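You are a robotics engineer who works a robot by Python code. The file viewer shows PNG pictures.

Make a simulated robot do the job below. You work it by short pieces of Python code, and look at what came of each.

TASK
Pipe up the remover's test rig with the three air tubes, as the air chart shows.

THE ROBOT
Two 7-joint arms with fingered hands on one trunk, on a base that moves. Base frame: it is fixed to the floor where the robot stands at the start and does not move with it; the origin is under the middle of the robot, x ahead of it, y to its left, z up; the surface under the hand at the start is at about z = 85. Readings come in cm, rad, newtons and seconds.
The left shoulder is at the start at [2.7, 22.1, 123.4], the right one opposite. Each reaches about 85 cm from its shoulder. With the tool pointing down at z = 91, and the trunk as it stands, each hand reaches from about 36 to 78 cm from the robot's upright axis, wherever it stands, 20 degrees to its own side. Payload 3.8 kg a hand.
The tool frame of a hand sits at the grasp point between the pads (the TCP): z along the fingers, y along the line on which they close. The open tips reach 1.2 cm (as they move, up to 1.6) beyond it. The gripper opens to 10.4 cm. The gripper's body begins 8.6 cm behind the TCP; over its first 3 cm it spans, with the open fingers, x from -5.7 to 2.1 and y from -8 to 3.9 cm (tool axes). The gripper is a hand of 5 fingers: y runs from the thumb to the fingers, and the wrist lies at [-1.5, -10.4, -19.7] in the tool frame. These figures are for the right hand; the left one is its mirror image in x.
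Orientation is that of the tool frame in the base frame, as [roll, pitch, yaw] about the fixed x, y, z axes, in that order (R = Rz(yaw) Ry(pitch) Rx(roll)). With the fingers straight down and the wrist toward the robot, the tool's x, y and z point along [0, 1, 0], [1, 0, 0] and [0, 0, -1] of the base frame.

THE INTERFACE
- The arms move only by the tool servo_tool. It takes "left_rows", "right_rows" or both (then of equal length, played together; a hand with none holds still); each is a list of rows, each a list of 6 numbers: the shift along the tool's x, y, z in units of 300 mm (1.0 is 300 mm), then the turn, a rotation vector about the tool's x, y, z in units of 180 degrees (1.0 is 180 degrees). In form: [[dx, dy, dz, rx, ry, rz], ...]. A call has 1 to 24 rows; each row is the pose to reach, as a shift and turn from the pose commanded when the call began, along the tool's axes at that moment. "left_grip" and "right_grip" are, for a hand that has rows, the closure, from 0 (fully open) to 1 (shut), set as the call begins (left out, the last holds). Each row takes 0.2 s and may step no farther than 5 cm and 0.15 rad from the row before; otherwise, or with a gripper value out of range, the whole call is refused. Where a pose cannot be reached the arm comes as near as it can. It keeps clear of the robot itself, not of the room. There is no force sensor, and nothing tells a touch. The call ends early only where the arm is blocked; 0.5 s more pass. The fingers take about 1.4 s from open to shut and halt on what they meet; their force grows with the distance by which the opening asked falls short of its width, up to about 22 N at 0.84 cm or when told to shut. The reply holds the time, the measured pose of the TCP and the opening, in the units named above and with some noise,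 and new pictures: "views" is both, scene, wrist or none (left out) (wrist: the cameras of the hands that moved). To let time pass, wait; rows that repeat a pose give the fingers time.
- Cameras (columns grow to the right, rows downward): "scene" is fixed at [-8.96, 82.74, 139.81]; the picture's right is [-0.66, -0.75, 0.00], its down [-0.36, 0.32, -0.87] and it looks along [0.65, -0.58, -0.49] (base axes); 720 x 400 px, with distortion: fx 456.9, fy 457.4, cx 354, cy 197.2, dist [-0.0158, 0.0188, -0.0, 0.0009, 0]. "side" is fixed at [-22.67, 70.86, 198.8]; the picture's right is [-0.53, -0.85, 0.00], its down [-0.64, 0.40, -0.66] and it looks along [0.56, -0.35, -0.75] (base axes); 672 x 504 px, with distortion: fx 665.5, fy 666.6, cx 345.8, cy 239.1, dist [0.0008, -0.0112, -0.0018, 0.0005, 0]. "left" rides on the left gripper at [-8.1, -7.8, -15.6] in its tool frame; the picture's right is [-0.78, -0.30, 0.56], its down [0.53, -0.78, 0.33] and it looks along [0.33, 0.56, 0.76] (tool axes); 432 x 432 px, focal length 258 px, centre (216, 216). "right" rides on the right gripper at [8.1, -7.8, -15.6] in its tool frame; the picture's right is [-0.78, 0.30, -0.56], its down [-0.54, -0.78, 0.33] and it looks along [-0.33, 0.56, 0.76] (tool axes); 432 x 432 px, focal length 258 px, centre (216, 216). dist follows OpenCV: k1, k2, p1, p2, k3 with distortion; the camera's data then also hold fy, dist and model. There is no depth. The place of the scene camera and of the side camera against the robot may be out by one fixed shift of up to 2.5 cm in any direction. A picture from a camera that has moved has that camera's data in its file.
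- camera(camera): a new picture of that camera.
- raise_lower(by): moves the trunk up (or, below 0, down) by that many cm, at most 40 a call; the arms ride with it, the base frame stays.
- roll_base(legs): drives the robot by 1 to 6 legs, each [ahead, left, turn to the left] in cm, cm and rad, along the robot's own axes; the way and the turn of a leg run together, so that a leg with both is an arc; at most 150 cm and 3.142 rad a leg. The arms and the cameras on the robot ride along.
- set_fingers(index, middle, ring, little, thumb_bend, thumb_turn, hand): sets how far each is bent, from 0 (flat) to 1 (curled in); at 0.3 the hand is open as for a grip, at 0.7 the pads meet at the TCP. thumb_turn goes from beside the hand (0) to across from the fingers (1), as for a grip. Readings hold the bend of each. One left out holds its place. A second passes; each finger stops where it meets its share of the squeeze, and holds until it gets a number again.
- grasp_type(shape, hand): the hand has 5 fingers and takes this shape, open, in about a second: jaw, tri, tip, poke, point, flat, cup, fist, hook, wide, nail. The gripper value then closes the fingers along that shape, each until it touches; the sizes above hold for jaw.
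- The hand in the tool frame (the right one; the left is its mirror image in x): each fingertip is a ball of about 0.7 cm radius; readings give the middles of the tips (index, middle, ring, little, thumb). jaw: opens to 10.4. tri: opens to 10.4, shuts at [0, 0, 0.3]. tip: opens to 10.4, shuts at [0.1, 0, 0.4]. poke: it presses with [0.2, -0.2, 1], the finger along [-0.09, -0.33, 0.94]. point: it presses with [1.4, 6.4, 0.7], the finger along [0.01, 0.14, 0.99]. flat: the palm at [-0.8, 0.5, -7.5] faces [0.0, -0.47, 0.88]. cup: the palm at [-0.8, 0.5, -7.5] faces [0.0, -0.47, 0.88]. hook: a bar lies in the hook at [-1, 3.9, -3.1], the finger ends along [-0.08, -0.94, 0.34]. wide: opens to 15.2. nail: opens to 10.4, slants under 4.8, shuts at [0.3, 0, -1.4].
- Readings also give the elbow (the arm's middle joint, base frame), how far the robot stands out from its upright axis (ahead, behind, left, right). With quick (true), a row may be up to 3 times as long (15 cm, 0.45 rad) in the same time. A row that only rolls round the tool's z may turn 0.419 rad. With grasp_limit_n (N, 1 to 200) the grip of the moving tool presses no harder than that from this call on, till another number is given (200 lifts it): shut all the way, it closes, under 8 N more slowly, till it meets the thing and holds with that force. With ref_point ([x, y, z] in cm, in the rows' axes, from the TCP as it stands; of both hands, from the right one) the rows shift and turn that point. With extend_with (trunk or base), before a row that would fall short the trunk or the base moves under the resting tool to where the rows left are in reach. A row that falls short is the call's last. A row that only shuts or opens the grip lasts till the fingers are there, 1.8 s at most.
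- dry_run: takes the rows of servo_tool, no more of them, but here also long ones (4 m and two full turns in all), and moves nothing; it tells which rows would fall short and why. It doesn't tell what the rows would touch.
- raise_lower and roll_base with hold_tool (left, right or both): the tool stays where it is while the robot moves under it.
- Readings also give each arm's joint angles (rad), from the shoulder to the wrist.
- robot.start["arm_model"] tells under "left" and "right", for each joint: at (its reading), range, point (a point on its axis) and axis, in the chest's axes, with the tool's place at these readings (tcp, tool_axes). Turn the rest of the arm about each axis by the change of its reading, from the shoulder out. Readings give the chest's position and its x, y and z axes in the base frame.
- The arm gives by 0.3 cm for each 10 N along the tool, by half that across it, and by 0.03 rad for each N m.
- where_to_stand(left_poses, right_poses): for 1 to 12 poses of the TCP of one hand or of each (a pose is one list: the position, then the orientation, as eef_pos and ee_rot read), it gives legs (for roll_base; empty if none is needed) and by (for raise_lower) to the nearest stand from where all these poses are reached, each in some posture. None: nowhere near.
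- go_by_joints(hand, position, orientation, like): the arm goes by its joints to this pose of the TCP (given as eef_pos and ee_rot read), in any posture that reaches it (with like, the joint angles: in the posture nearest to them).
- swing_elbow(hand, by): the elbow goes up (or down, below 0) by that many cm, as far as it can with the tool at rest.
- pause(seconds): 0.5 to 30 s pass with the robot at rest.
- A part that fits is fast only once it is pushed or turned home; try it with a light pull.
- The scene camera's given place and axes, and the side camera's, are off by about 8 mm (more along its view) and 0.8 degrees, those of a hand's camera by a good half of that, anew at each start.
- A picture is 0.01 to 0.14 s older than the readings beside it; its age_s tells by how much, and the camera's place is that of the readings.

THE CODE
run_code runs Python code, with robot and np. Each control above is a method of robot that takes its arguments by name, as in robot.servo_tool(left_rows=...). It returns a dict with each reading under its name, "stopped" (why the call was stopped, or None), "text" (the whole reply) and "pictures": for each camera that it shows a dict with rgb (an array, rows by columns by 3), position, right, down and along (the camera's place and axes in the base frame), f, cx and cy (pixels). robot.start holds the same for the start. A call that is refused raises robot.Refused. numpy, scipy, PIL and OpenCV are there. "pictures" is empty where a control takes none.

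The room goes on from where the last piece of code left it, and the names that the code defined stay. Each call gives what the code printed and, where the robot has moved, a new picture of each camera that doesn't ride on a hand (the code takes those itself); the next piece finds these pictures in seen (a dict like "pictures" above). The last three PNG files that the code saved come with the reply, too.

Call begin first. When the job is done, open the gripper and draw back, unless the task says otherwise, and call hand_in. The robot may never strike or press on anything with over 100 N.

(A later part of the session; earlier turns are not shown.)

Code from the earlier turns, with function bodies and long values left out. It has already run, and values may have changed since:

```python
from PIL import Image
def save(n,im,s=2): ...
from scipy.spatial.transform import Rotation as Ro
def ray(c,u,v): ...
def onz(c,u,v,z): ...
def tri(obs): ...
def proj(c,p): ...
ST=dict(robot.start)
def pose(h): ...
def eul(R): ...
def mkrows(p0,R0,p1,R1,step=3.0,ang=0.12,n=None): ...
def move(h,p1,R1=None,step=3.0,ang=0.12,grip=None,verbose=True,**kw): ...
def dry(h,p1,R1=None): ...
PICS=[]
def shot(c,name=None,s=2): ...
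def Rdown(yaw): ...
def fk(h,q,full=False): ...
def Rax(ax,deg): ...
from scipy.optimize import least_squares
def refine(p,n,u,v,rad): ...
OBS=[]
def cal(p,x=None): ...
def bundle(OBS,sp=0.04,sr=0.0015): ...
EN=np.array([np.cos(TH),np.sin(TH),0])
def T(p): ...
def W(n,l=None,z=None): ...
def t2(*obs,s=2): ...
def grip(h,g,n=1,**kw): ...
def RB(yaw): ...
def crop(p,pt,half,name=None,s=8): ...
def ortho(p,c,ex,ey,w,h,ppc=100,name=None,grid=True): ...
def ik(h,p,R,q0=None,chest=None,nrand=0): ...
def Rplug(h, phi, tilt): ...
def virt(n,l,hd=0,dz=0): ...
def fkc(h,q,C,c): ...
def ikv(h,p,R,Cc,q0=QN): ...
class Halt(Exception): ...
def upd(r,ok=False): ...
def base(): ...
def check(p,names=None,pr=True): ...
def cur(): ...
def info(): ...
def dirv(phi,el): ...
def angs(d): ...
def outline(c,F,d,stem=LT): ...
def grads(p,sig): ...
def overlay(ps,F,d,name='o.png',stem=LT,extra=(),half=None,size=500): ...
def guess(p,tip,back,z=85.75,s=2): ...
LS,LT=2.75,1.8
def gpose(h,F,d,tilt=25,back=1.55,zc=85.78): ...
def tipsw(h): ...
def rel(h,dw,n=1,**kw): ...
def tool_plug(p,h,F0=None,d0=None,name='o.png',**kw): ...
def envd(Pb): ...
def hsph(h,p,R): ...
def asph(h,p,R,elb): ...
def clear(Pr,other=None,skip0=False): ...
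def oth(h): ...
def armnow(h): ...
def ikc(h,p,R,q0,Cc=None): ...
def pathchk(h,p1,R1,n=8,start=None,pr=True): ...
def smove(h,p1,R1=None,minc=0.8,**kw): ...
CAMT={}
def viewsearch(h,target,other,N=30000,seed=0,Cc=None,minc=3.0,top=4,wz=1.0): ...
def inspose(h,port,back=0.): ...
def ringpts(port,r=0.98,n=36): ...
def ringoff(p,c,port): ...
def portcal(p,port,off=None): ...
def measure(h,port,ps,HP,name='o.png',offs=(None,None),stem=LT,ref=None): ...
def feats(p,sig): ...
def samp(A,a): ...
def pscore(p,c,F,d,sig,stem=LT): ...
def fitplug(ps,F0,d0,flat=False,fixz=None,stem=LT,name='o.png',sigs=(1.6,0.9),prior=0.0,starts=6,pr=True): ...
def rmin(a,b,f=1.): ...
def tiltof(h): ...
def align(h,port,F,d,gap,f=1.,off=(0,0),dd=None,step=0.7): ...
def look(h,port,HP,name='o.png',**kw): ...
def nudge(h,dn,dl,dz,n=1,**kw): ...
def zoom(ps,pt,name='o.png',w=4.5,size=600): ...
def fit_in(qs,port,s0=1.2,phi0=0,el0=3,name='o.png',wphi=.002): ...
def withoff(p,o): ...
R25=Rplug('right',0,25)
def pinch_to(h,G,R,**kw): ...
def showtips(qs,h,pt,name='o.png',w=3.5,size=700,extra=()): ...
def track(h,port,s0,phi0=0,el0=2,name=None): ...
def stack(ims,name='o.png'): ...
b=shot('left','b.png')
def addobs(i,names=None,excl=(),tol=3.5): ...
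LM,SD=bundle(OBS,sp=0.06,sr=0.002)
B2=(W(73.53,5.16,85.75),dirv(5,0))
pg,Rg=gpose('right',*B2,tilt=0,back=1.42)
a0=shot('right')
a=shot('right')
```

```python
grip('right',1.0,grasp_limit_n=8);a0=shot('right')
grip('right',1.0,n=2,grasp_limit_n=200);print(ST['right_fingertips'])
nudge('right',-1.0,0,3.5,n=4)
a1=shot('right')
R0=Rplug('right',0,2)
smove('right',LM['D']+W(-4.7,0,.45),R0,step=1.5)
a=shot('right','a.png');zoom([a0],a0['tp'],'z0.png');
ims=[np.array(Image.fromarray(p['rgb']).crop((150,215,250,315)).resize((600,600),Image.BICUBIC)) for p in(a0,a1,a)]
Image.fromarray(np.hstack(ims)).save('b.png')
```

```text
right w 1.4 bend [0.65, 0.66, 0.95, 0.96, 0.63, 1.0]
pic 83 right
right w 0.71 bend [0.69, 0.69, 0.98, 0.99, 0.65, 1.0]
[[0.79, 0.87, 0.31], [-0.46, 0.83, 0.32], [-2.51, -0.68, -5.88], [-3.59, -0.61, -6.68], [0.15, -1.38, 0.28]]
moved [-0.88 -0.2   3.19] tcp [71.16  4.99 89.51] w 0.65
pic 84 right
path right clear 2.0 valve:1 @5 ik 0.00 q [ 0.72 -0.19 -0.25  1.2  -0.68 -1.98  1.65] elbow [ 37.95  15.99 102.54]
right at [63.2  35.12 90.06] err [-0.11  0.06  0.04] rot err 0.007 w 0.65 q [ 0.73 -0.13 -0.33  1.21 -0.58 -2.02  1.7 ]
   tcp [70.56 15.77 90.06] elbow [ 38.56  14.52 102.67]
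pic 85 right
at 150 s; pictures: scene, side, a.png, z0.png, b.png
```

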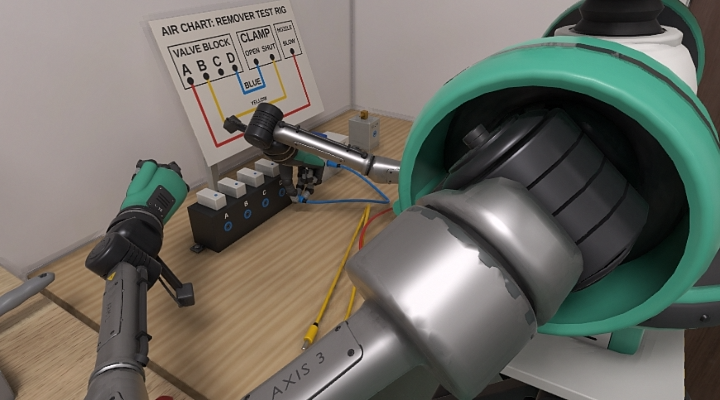

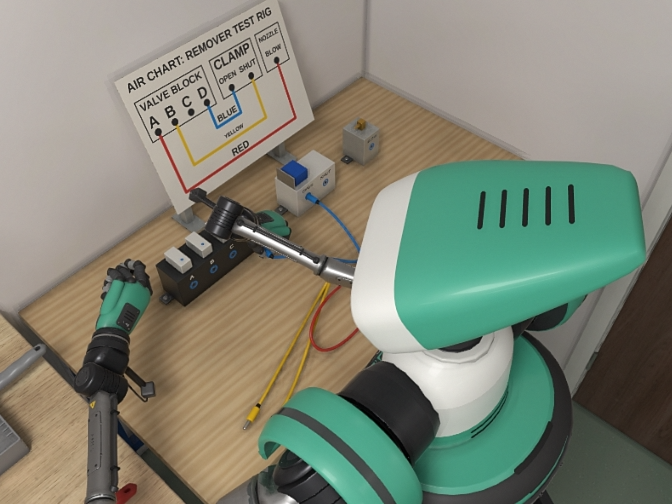

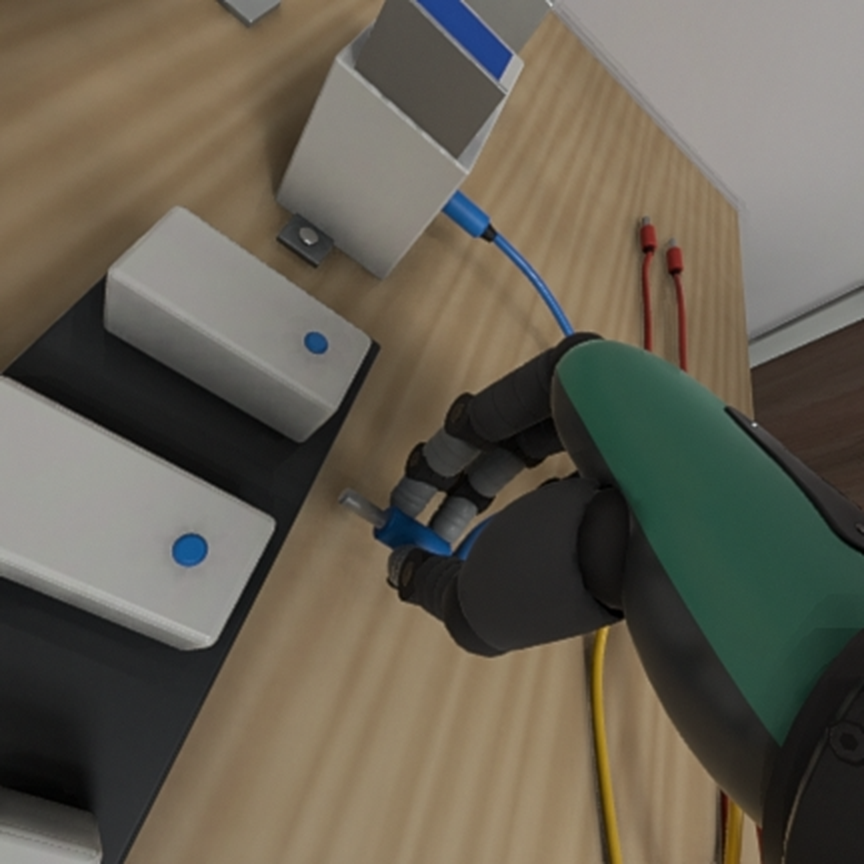

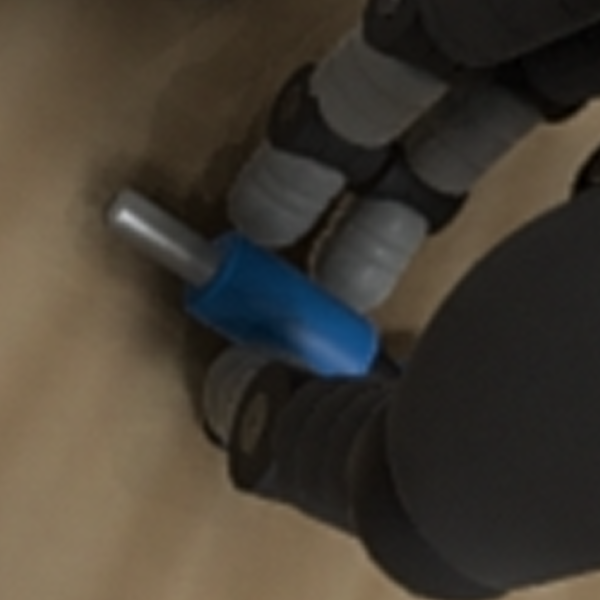

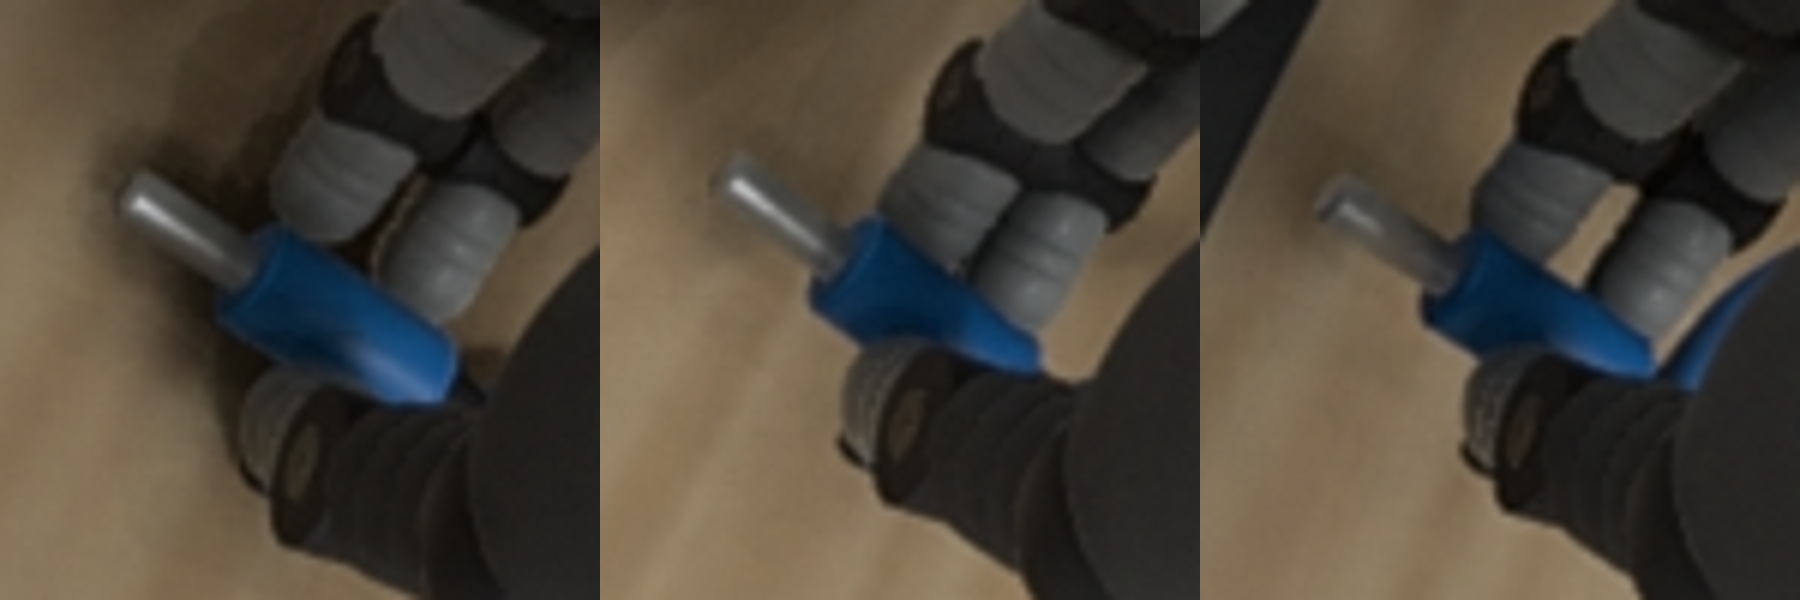

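```python
def aim(h,target,uv,shift=(0,0,0)):
    cp,cR=CAMT[h];p,R=pose(h);c=p+R@cp+W(shift)
    a=R@cR@np.array([(uv[0]-216)/258.3,(uv[1]-216)/258.3,1]);a/=np.linalg.norm(a);b=target-c;b/=np.linalg.norm(b)
    R1=rmin(a,b)@R;return c-R1@cp,R1
def refcal(p,dots=(),rings=(),pr=True):
    c=cal(p);ob=[]
    for n,u,v,du,dv in (check(p,list(dots),pr=False) if len(dots) else []):
        if np.hypot(du,dv)<7:ob.append((n,np.array([u,v])))
    for n in rings:
        o,sc=ringoff(p,c,n);ob.append((n,proj(c,LM[n])+o))
    B=np.c_[c['right'],c['down'],c['along']]
    def f(x):
        cc=dict(c);cc['position']=c['position']+x[:3];cc['right'],cc['down'],cc['along']=(B@Ro.from_rotvec(x[3:]).as_matrix()).T
        return np.r_[np.ravel([(proj(cc,LM[n])-uv)/.3 for n,uv in ob]),x[:3]/.12,x[3:]/.003]
    s=least_squares(f,np.zeros(6),loss='soft_l1');x=s.x
    q=dict(p);q['position']=p['position']+x[:3];Q=Ro.from_rotvec(B@x[3:]).as_matrix()
    for k in('right','down','along'):q[k]=Q@p[k]
    if pr:print('  refcal',p['cam'],[n for n,_ in ob],'shift',T(x[:3]),'rot',np.degrees(x[3:]),'res',s.fun[:-6]*.3)
    return q
def meas2(h,port,qs,HP,name='o.png',stem=LT):
    tp,tR=qs[0]['poses'][h]
    F,d=fitplug(qs,tp+tR@HP[0],tR@HP[1],name=None,stem=stem,prior=.02)
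    overlay(qs,F,d,name,stem,extra=list(ringpts(port,n=16))+[LM[port]],size=700)
    print('tip-port',T(F+LT*d-LM[port]),'front-port',T(F-LM[port]),'in tool',tR.T@(F-tp),tR.T@d)
    return F,d,(tR.T@(F-tp),tR.T@d)
smove('left',*aim('left',LM['D']-2*EN,(360,80),(0,-4,0)),minc=.4)
a=shot('right');b=shot('left','a.png')
qa=refcal(a,['vC','vD']);qb=refcal(b,[],['C','D'])
F,d,HP=meas2('right','D',[qa,qb],(np.array([1.5,-.2,.5]),np.array([1,0,0.])))
```

```text
path left clear 0.8 nbitems:4 @1 ik 0.00 q [ 0.92  0.88 -1.16  1.64  0.05  0.31  0.02] elbow [ 34.41  74.75 110.82]
left at [ 61.11  58.98 102.89] err [-0.2  -0.11 -0.02] rot err 0.005 w 3.17 q [ 0.92  0.89 -1.15  1.65  0.04  0.31  0.02]
   tcp [ 75.32  39.25 102.89] elbow [ 34.32  74.93 111.02]
pic 86 right
pic 87 left
  refcal right ['vC', 'vD'] shift [-0.18  0.01  0.03] rot [-0.01  0.04 -0.  ] res [ 0.01  0.01  0.02 -0.01]
  refcal left ['C', 'D'] shift [-0.02 -0.01  0.01] rot [-0.   -0.03 -0.04] res [ 0.1  -0.06 -0.12  0.05]
plug F [71.77 15.93 89.75] phi,el [0.35 4.93] score 0.459
tip-port [-1.79  0.25  0.34] front-port [-3.58  0.24  0.19] in tool [ 1.16 -0.16  0.31] [ 1.   -0.   -0.05]
at 151 s; pictures: scene, side, a.png, o.png
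```

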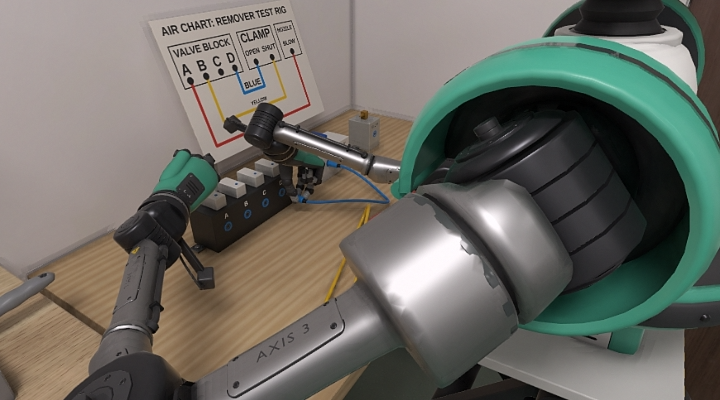

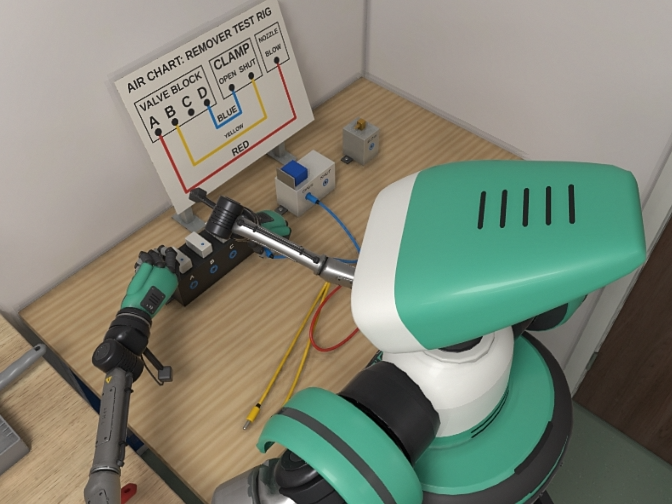

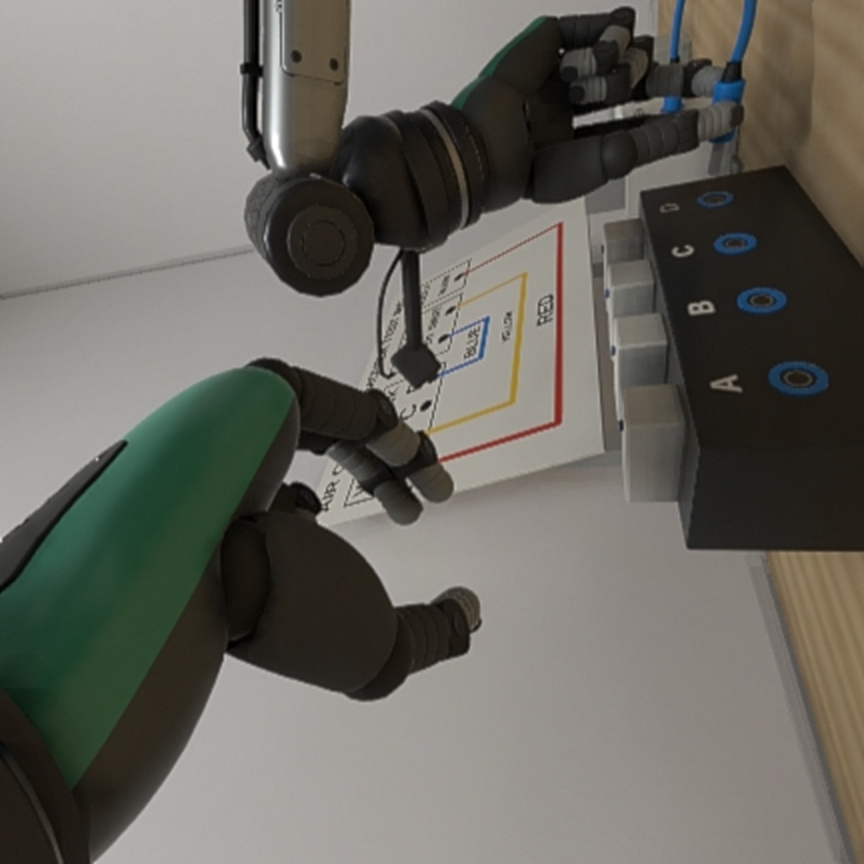

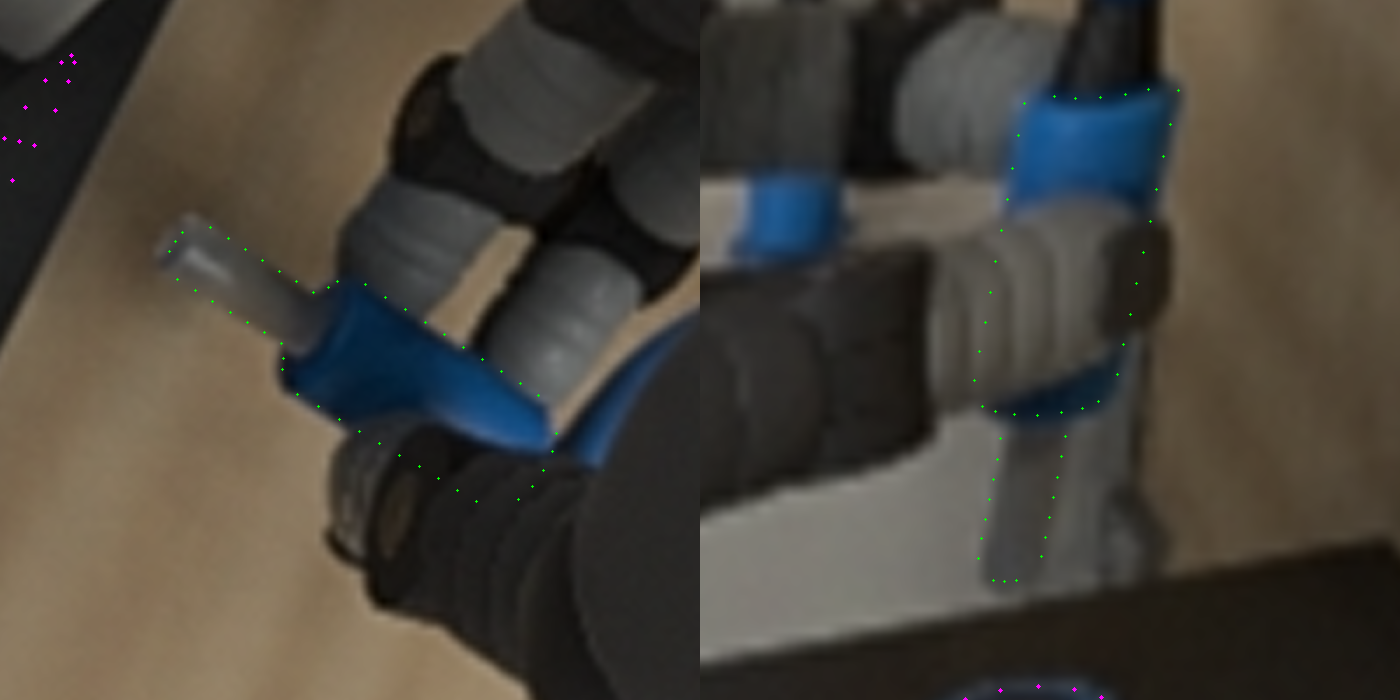

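```python
align('right','D',F,d,0.45,f=0.8)
a=shot('right');b=shot('left')
qa=refcal(a,['vC','vD']);qb=refcal(b,[],['C','D'])
F,d,HP=meas2('right','D',[qa,qb],HP);print(clear(armnow('right'),armnow('left'),True))
```

```text
right at [64.76 35.33 89.98] err [0.16 0.05 0.09] rot err 0.007 w 0.62 q [ 0.84 -0.16 -0.29  1.02 -0.55 -2.    1.69]
tilt -2.2 elbow [ 40.33  15.07 105.19]
pic 88 right
pic 89 left
  refcal right ['vC', 'vD'] shift [-0.17  0.02  0.02] rot [-0.05  0.09  0.08] res [-0.09 -0.05  0.16  0.08]
  refcal left ['C', 'D'] shift [-0.03 -0.02  0.01] rot [ 0.03 -0.01 -0.02] res [ 0.01 -0.03 -0.02  0.01]
plug F [72.94 15.71 89.44] phi,el [ 0.11 -0.63] score 0.403
tip-port [-0.61  0.03 -0.15] front-port [-2.41  0.02 -0.13] in tool [ 0.84 -0.18  0.51] [ 1.   -0.01 -0.03]
(np.float64(0.3474472785945295), 'valve:1')
at 152 s; pictures: scene, side, o.png
```

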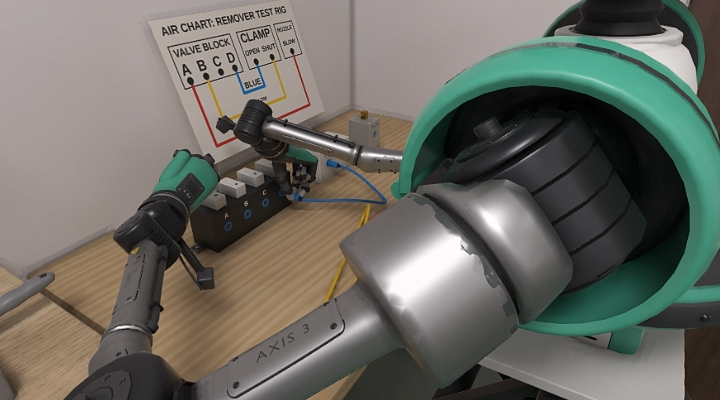

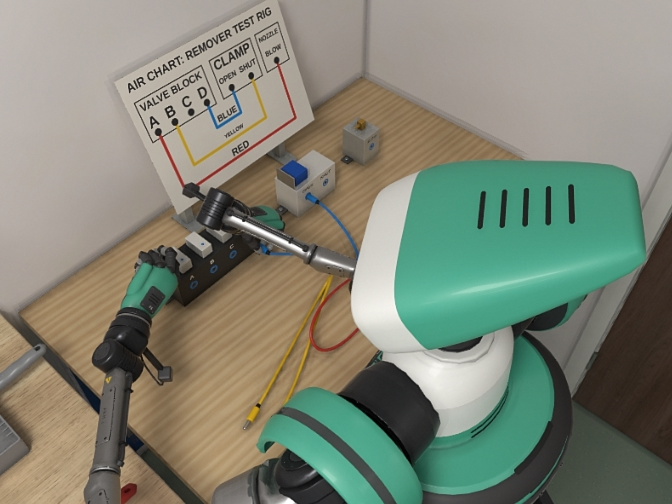

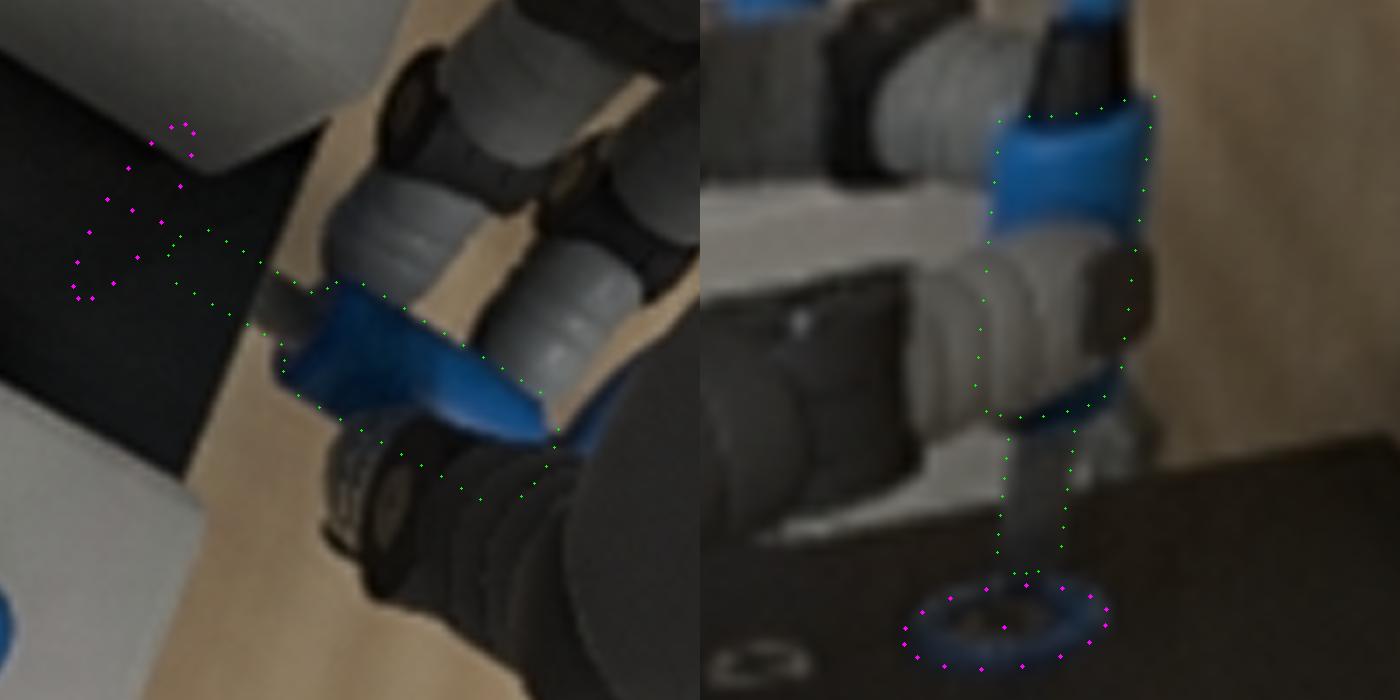

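```python
p,R=pose('right')
rows=[list(np.r_[R.T@W(x,-0.02,z)/30,0,0,0]) for x,z in((0.2,.15),(.45,.15),(.7,.15),(1.0,.15),(1.25,.15))]
upd(robot.servo_tool(right_rows=rows));print(T(pose('right')[0]-p),ST['right_grip_width'])
a=shot('right');b=shot('left')
qa=refcal(a,['vC','vD']);qb=refcal(b,[],['B','C'])
fit_in([qb],'D',1.1,0,0);zoom([a,b],LM['D']-1.5*EN,'a.png')
```

```text
[ 0.84 -0.21  0.14] 0.57
pic 90 right
pic 91 left
  refcal right ['vD'] shift [-0.27  0.04  0.06] rot [-0.02  0.06  0.  ] res [0.04 0.01]
  refcal left ['B', 'C'] shift [ 0.05  0.08 -0.02] rot [-0.03  0.03  0.04] res [ 0.01  0.18  0.01 -0.14]
gap 1.40 phi 0.5 el 1.1 dz -0.00 dl -0.00 score 0.38
at 153 s; pictures: scene, side, o.png, a.png
```

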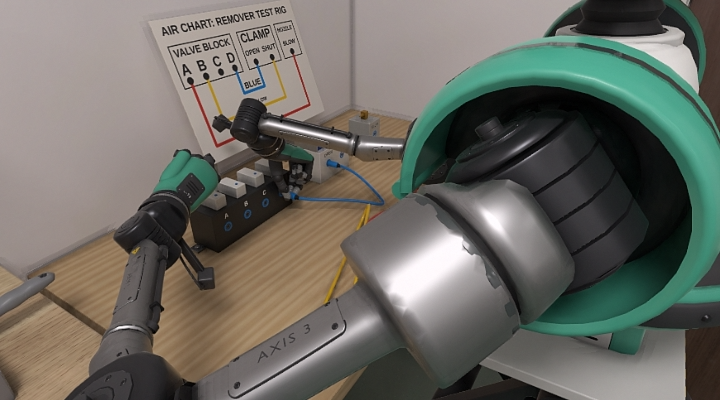

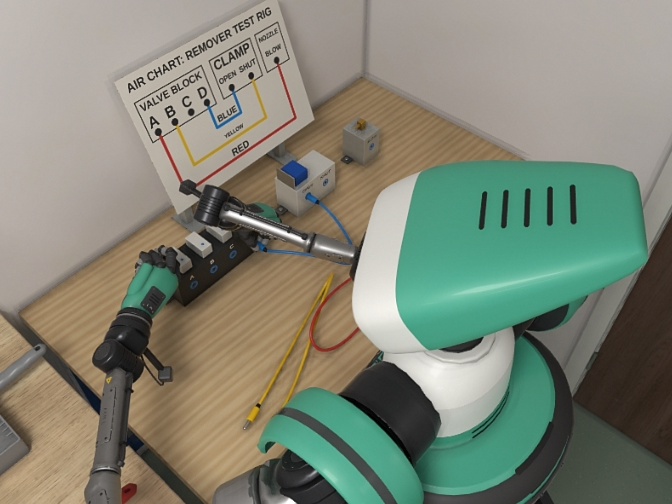

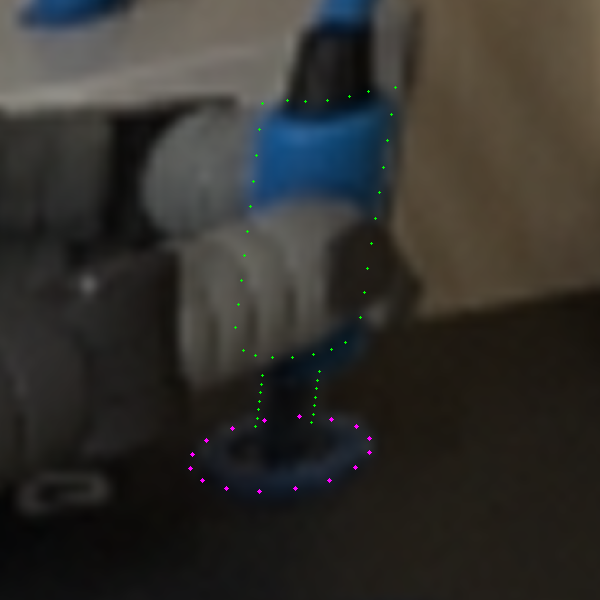

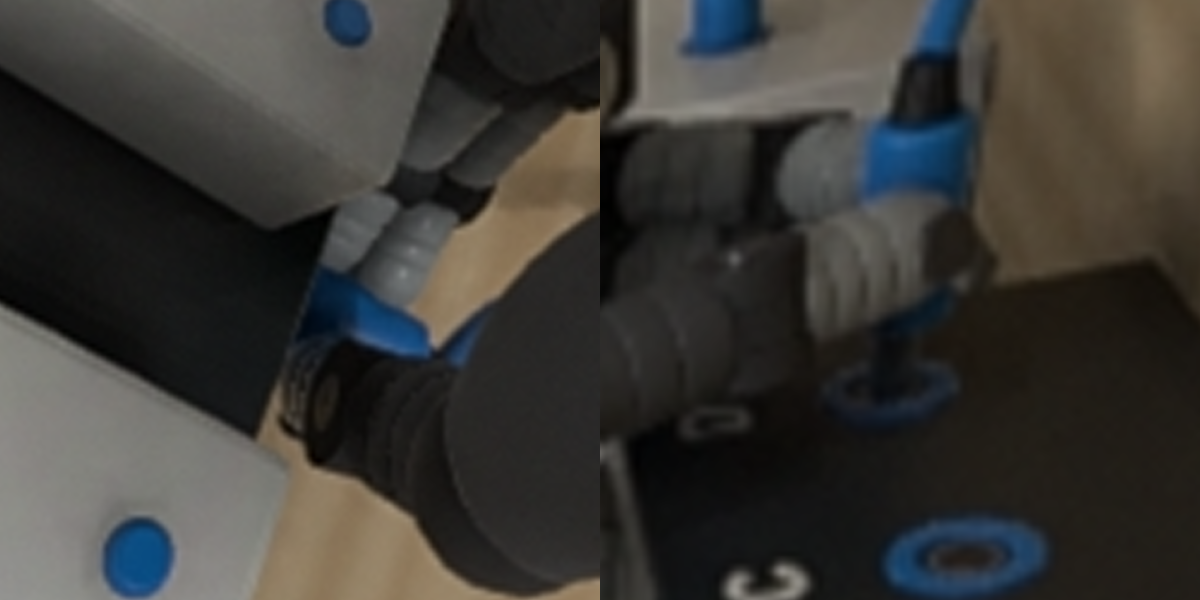

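```python
nudge('right',0.0,0.25,0.0,n=2)
b0=shot('left')
nudge('right',0.25,0.05,0.0,n=2)
a=shot('right');b=shot('left')
r1=fit_in([refcal(b0,[],['B','C'])],'D',1.1,0,0,name=None);r2=fit_in([refcal(b,[],['B','C'])],'D',1.0,0,0,name=None)
Image.fromarray(np.hstack([r1[3],r2[3]])).save('o.png');save('a.png',b['rgb'])
```

```text
moved [ 0.22  0.42 -0.06] tcp [73.17 15.74 90.06] w 0.63
pic 92 left
moved [ 0.16 -0.02  0.11] tcp [73.33 15.73 90.17] w 0.71
pic 93 right
pic 94 left
  refcal left ['B', 'C'] shift [-0.03 -0.01  0.02] rot [ 0.04 -0.02 -0.03] res [ 0.01  0.04 -0.03 -0.07]
gap 1.25 phi 1.0 el 1.7 dz -0.01 dl 0.00 score 0.44
  refcal left ['B', 'C'] shift [0.09 0.08 0.02] rot [-0.08 -0.01  0.05] res [-0.01  0.1   0.01 -0.05]
gap 1.23 phi -0.5 el 1.4 dz -0.03 dl 0.01 score 0.46
at 155 s; pictures: scene, side, o.png, a.png
```

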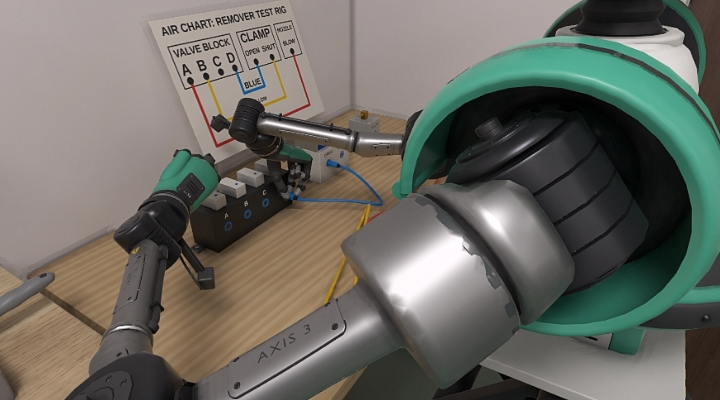

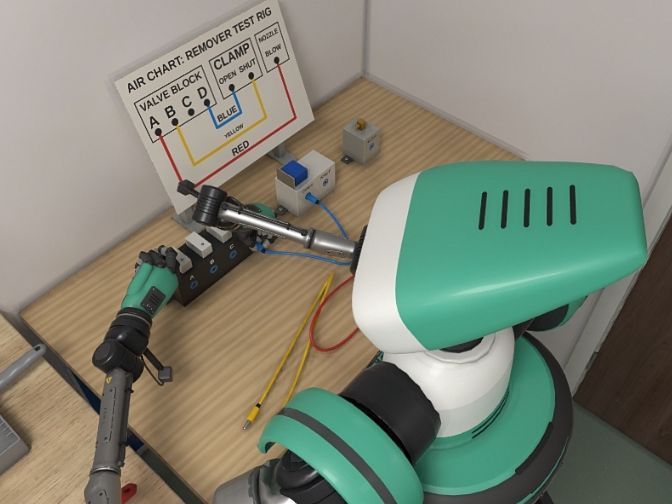

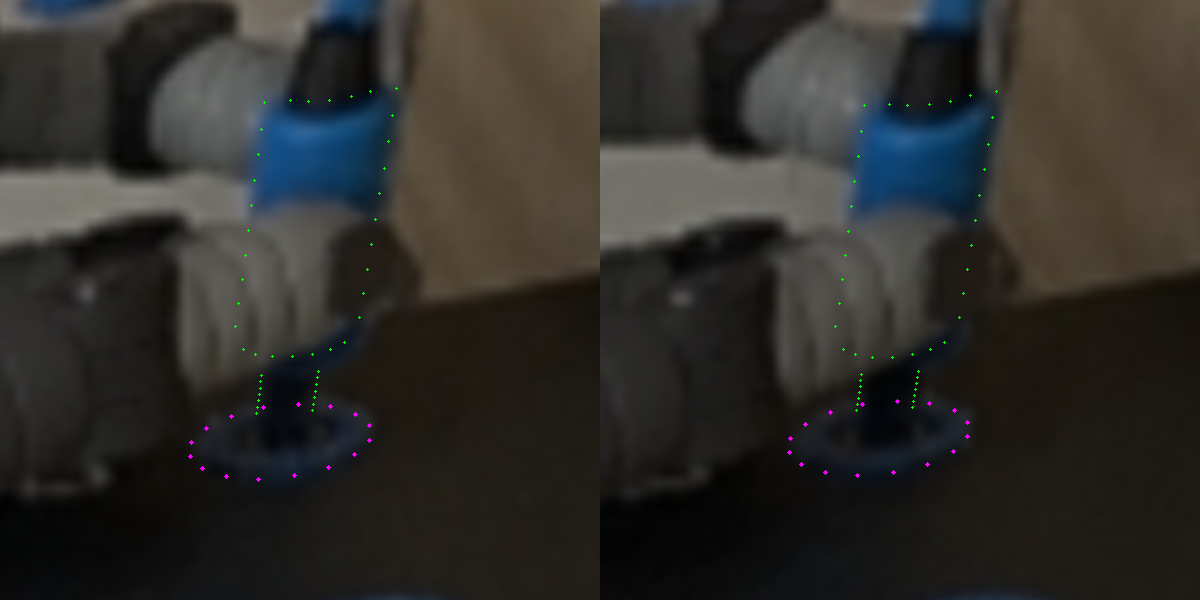

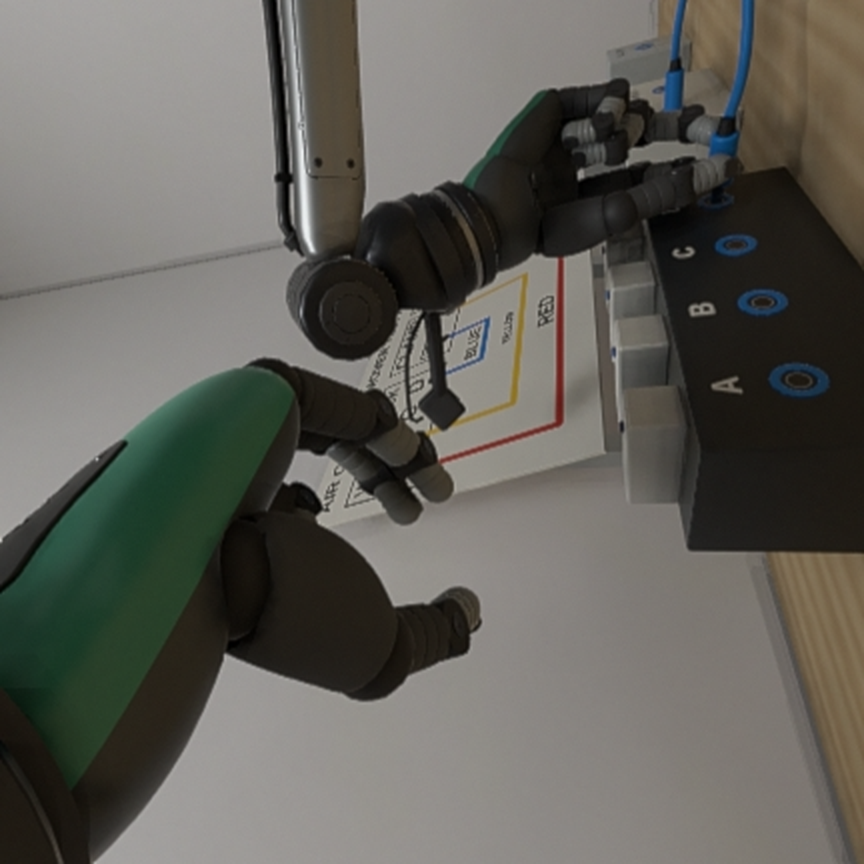

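```python
nudge('right',-0.2,-0.05,0.0)
grip('right',0.76)
b0=shot('left')
nudge('right',-1.0,0,2.8,n=4)
move('right',LM['D']+W(-4.3,0,3.2),R25,step=1,ang=.08)
upd(robot.grasp_type(shape='tip',hand='right'));grip('right',0.78)
a=shot('right');b=shot('left')
qa=refcal(a,['vC','vD'],[]);qb=refcal(b,[],['B','C'])
g,ph,el,_=fit_in([qa,qb],'D',wphi=0);save('a.png',a['rgb'])
```

```text
moved [-0.3  -0.14  0.04] tcp [73.03 15.59 90.21] w 0.5
right w 2.46 bend [0.6, 0.6, 0.97, 0.97, 0.61, 1.0]
pic 95 left
moved [-1.14 -0.18  2.91] tcp [72.18 15.67 93.06] w 2.48
right at [63.84 35.2  92.51] err [ 0.15  0.02 -0.26] rot err 0.008 w 2.48 q [ 0.55 -0.   -0.47  1.57 -0.58 -1.89  1.93]
right w 2.24 bend [0.61, 0.93, 0.95, 0.96, 0.62, 1.0]
pic 96 right
pic 97 left
  refcal right ['vC', 'vD'] shift [-0.11  0.01 -0.05] rot [-0.03  0.05 -0.01] res [ 0.01 -0.01  0.02  0.03]
  refcal left ['B', 'C'] shift [-0.01 -0.01  0.05] rot [ 0.02 -0.04 -0.02] res [-0.01  0.06 -0.01 -0.07]
gap 1.17 phi 1.7 el 3.7 dz 0.01 dl -0.03 score 1.22
at 163 s; pictures: scene, side, o.png, a.png
```

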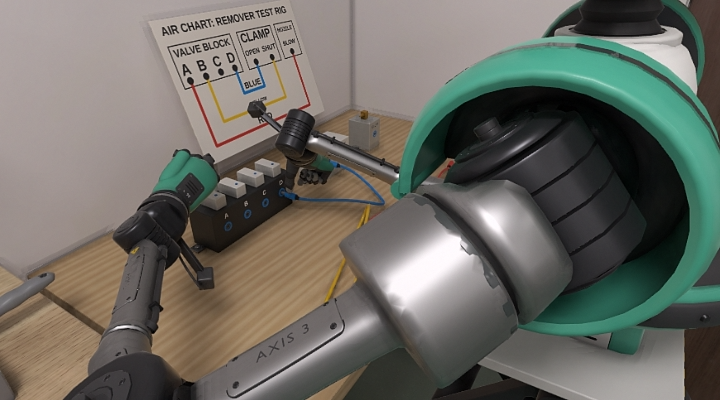

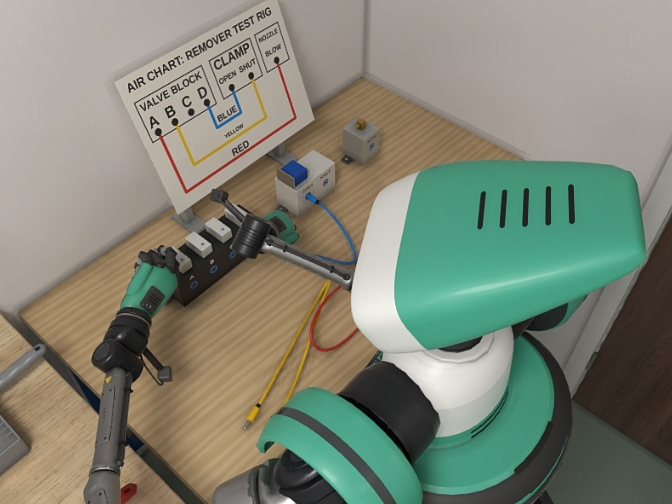

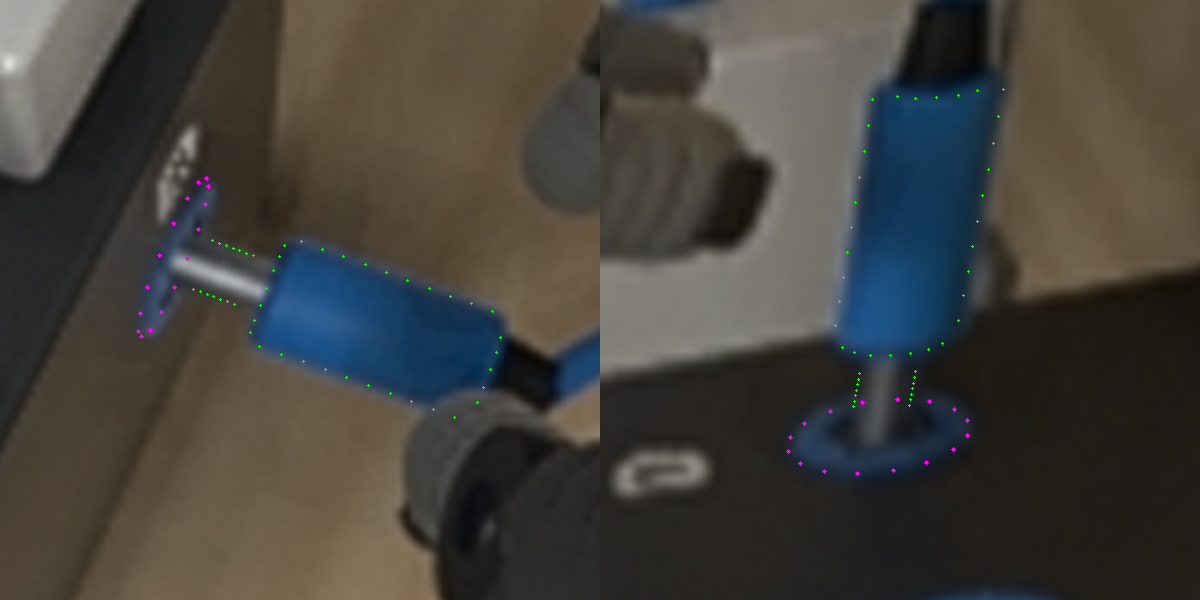

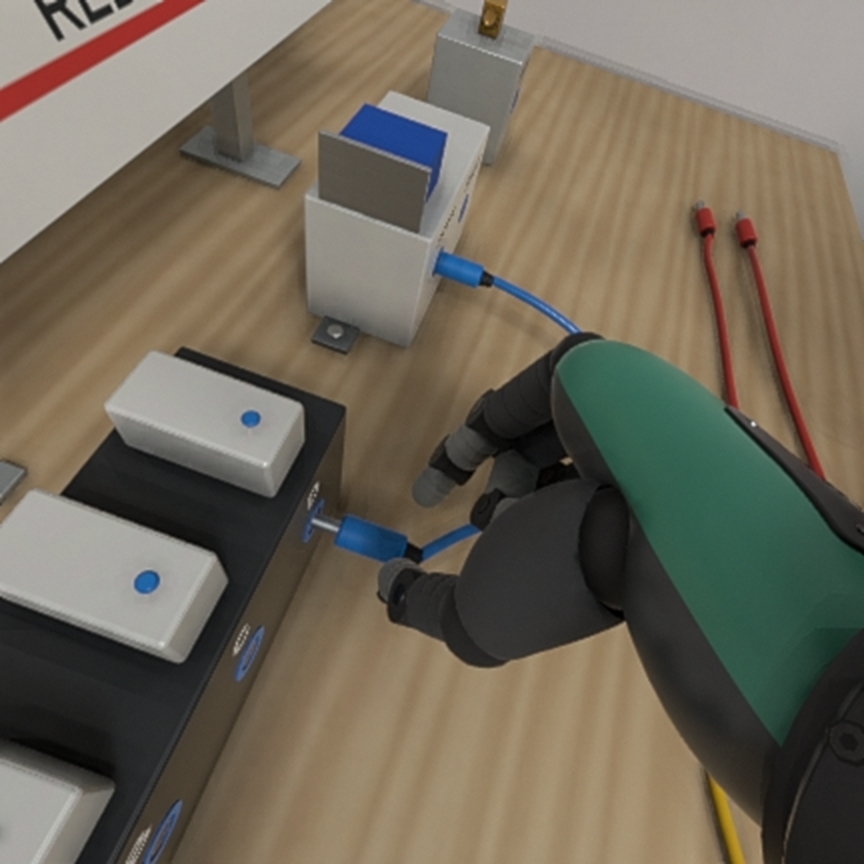

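```python
def track(h,port,s0,dots=(),rings=(),ringsa=None):
    a=shot(h);b=shot(oth(h))
    qa=refcal(a,dots,ringsa or [],pr=False);qb=refcal(b,[],rings,pr=False)
    return fit_in([qa,qb],port,s0,0,1,name=None,wphi=0)
G=LM['D']+W(-3.1+.1,0,-.3)
pinch_to('right',G+[0,0,1.5],R25,step=1);pinch_to('right',G,R25,step=.6)
grip('right',1.0,n=1);print(tipsw('right')-T(LM['D']))
nudge('right',0.1,0,0.22)
r1=track('right','D',1.15,['vC','vD'],['B','C'])
nudge('right',0.55,0.12,0.0,n=3)
r2=track('right','D',r1[0]-.3,['vC','vD'],['B','C'])
stack([r1[3],r2[3]])
```

```text
right at [64.84 35.44 91.02] err [ 0.04  0.06 -0.02] rot err 0.004 w 2.23 q [ 0.56 -0.01 -0.46  1.5  -0.58 -1.84  1.96]
right at [64.85 35.3  89.5 ] err [ 0.05 -0.08 -0.04] rot err 0.012 w 2.23 q [ 0.53 -0.01 -0.47  1.48 -0.58 -1.8   1.99]
right w 0.84 bend [0.67, 0.97, 0.99, 1.0, 0.67, 1.0]
[[-2.91 -1.23 -0.33]
 [-3.    0.88 -0.37]]
moved [0.06 0.14 0.2 ] tcp [72.28 15.62 89.69] w 0.72
pic 98 right
pic 99 left
gap 1.21 phi 4.0 el -3.0 dz -0.00 dl 0.01 score 0.90
moved [ 0.22 -0.02 -0.14] tcp [72.5  15.6  89.55] w 0.89
pic 100 right
pic 101 left
gap 1.04 phi 4.2 el -1.8 dz 0.01 dl -0.01 score 0.84
at 168 s; pictures: scene, side, o.png
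```

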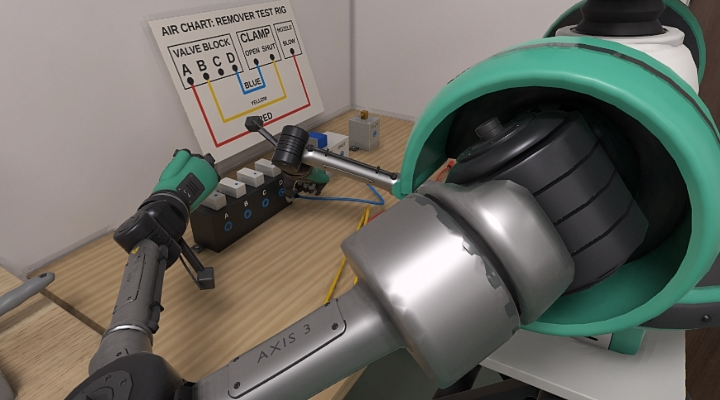

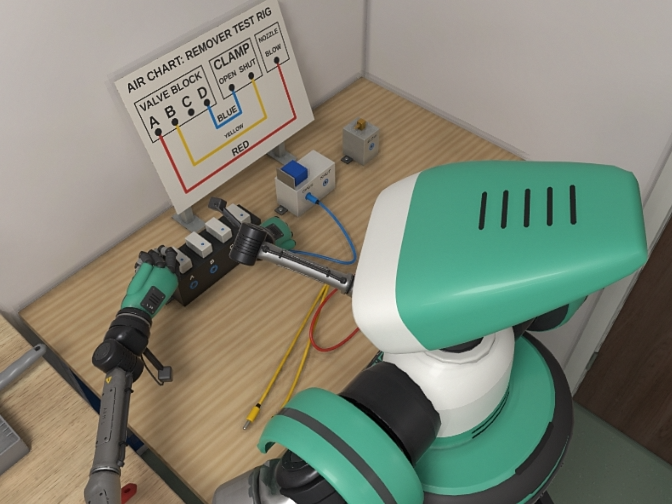

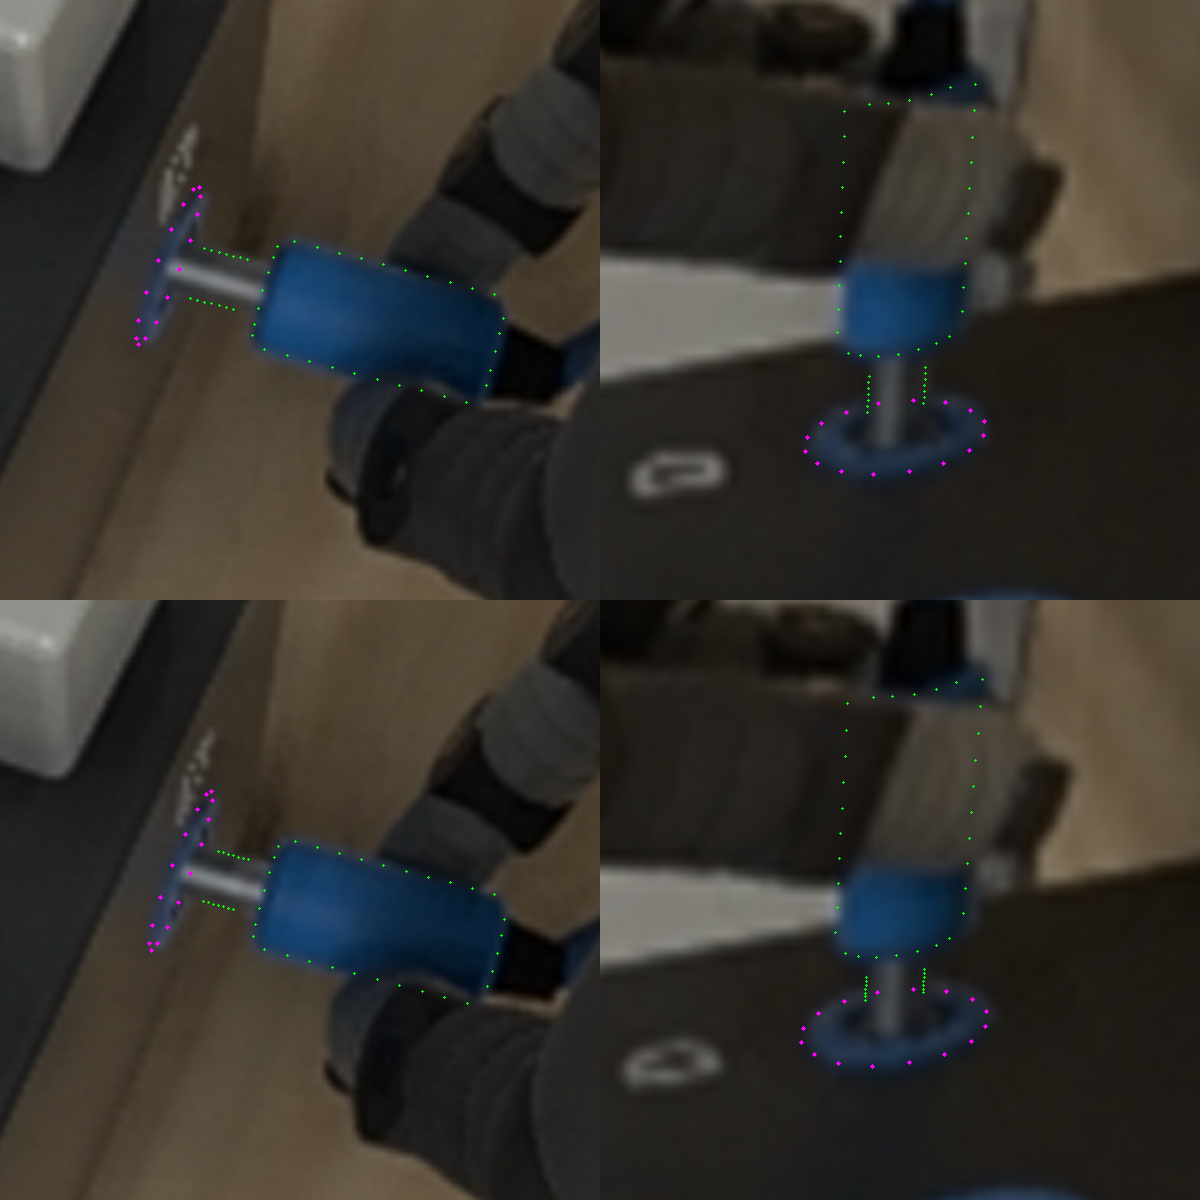

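```python
def pushloop(h,port,r,defl,dots,rings,ringsa=None,nmax=5):
    ims=[]
    for i in range(nmax):
        g,ph,el=r[:3];arm=g+1.8
        dl=np.clip(arm*np.radians(ph),-.25,.25);dz=np.clip(arm*np.radians(el)*.8,-.2,.2)
        dn=0.38 if max(abs(ph),abs(el))<3.2 else 0.1
        a=T(pose(h)[0]);nudge(h,dn,dl+(.06 if h=='right' else -.06)*dn/.38,dz,n=3);defl+=dn-(T(pose(h)[0])-a)[0]
        r=track(h,port,max(g-.25,.15),dots,rings,ringsa);ims.append(r[3]);print('   deflection %.2f'%defl)
        if r[0]<0.15 or defl>0.85:break
    stack(ims[-3:]);return r,defl
r,defl=pushloop('right','D',r2,0.37,['vC','vD'],['B','C'])
```

```text
moved [ 0.11  0.19 -0.01] tcp [72.61 15.78 89.54] w 0.76
pic 102 right
pic 103 left
gap 0.77 phi 2.1 el -0.2 dz 0.09 dl -0.00 score 0.83
   deflection 0.36
moved [0.25 0.09 0.03] tcp [72.85 15.88 89.57] w 0.77
pic 104 right
pic 105 left
gap 0.76 phi 2.0 el 3.0 dz 0.08 dl -0.01 score 0.81
   deflection 0.50
moved [0.17 0.04 0.11] tcp [73.02 15.92 89.68] w 0.75
pic 106 right
pic 107 left
gap 0.54 phi 5.3 el 2.8 dz 0.04 dl 0.09 score 0.74
   deflection 0.71
moved [ 0.08 -0.04 -0.17] tcp [73.1  15.88 89.51] w 0.72
pic 108 right
pic 109 left
gap 0.50 phi 5.1 el 3.3 dz 0.04 dl 0.09 score 0.74
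   deflection 0.73
moved [-0.13  0.16  0.12] tcp [72.98 16.04 89.63] w 0.7
pic 110 right
pic 111 left
gap 0.50 phi 4.5 el 1.9 dz 0.02 dl 0.09 score 0.75
   deflection 0.95
at 173 s; pictures: scene, side, o.png
```

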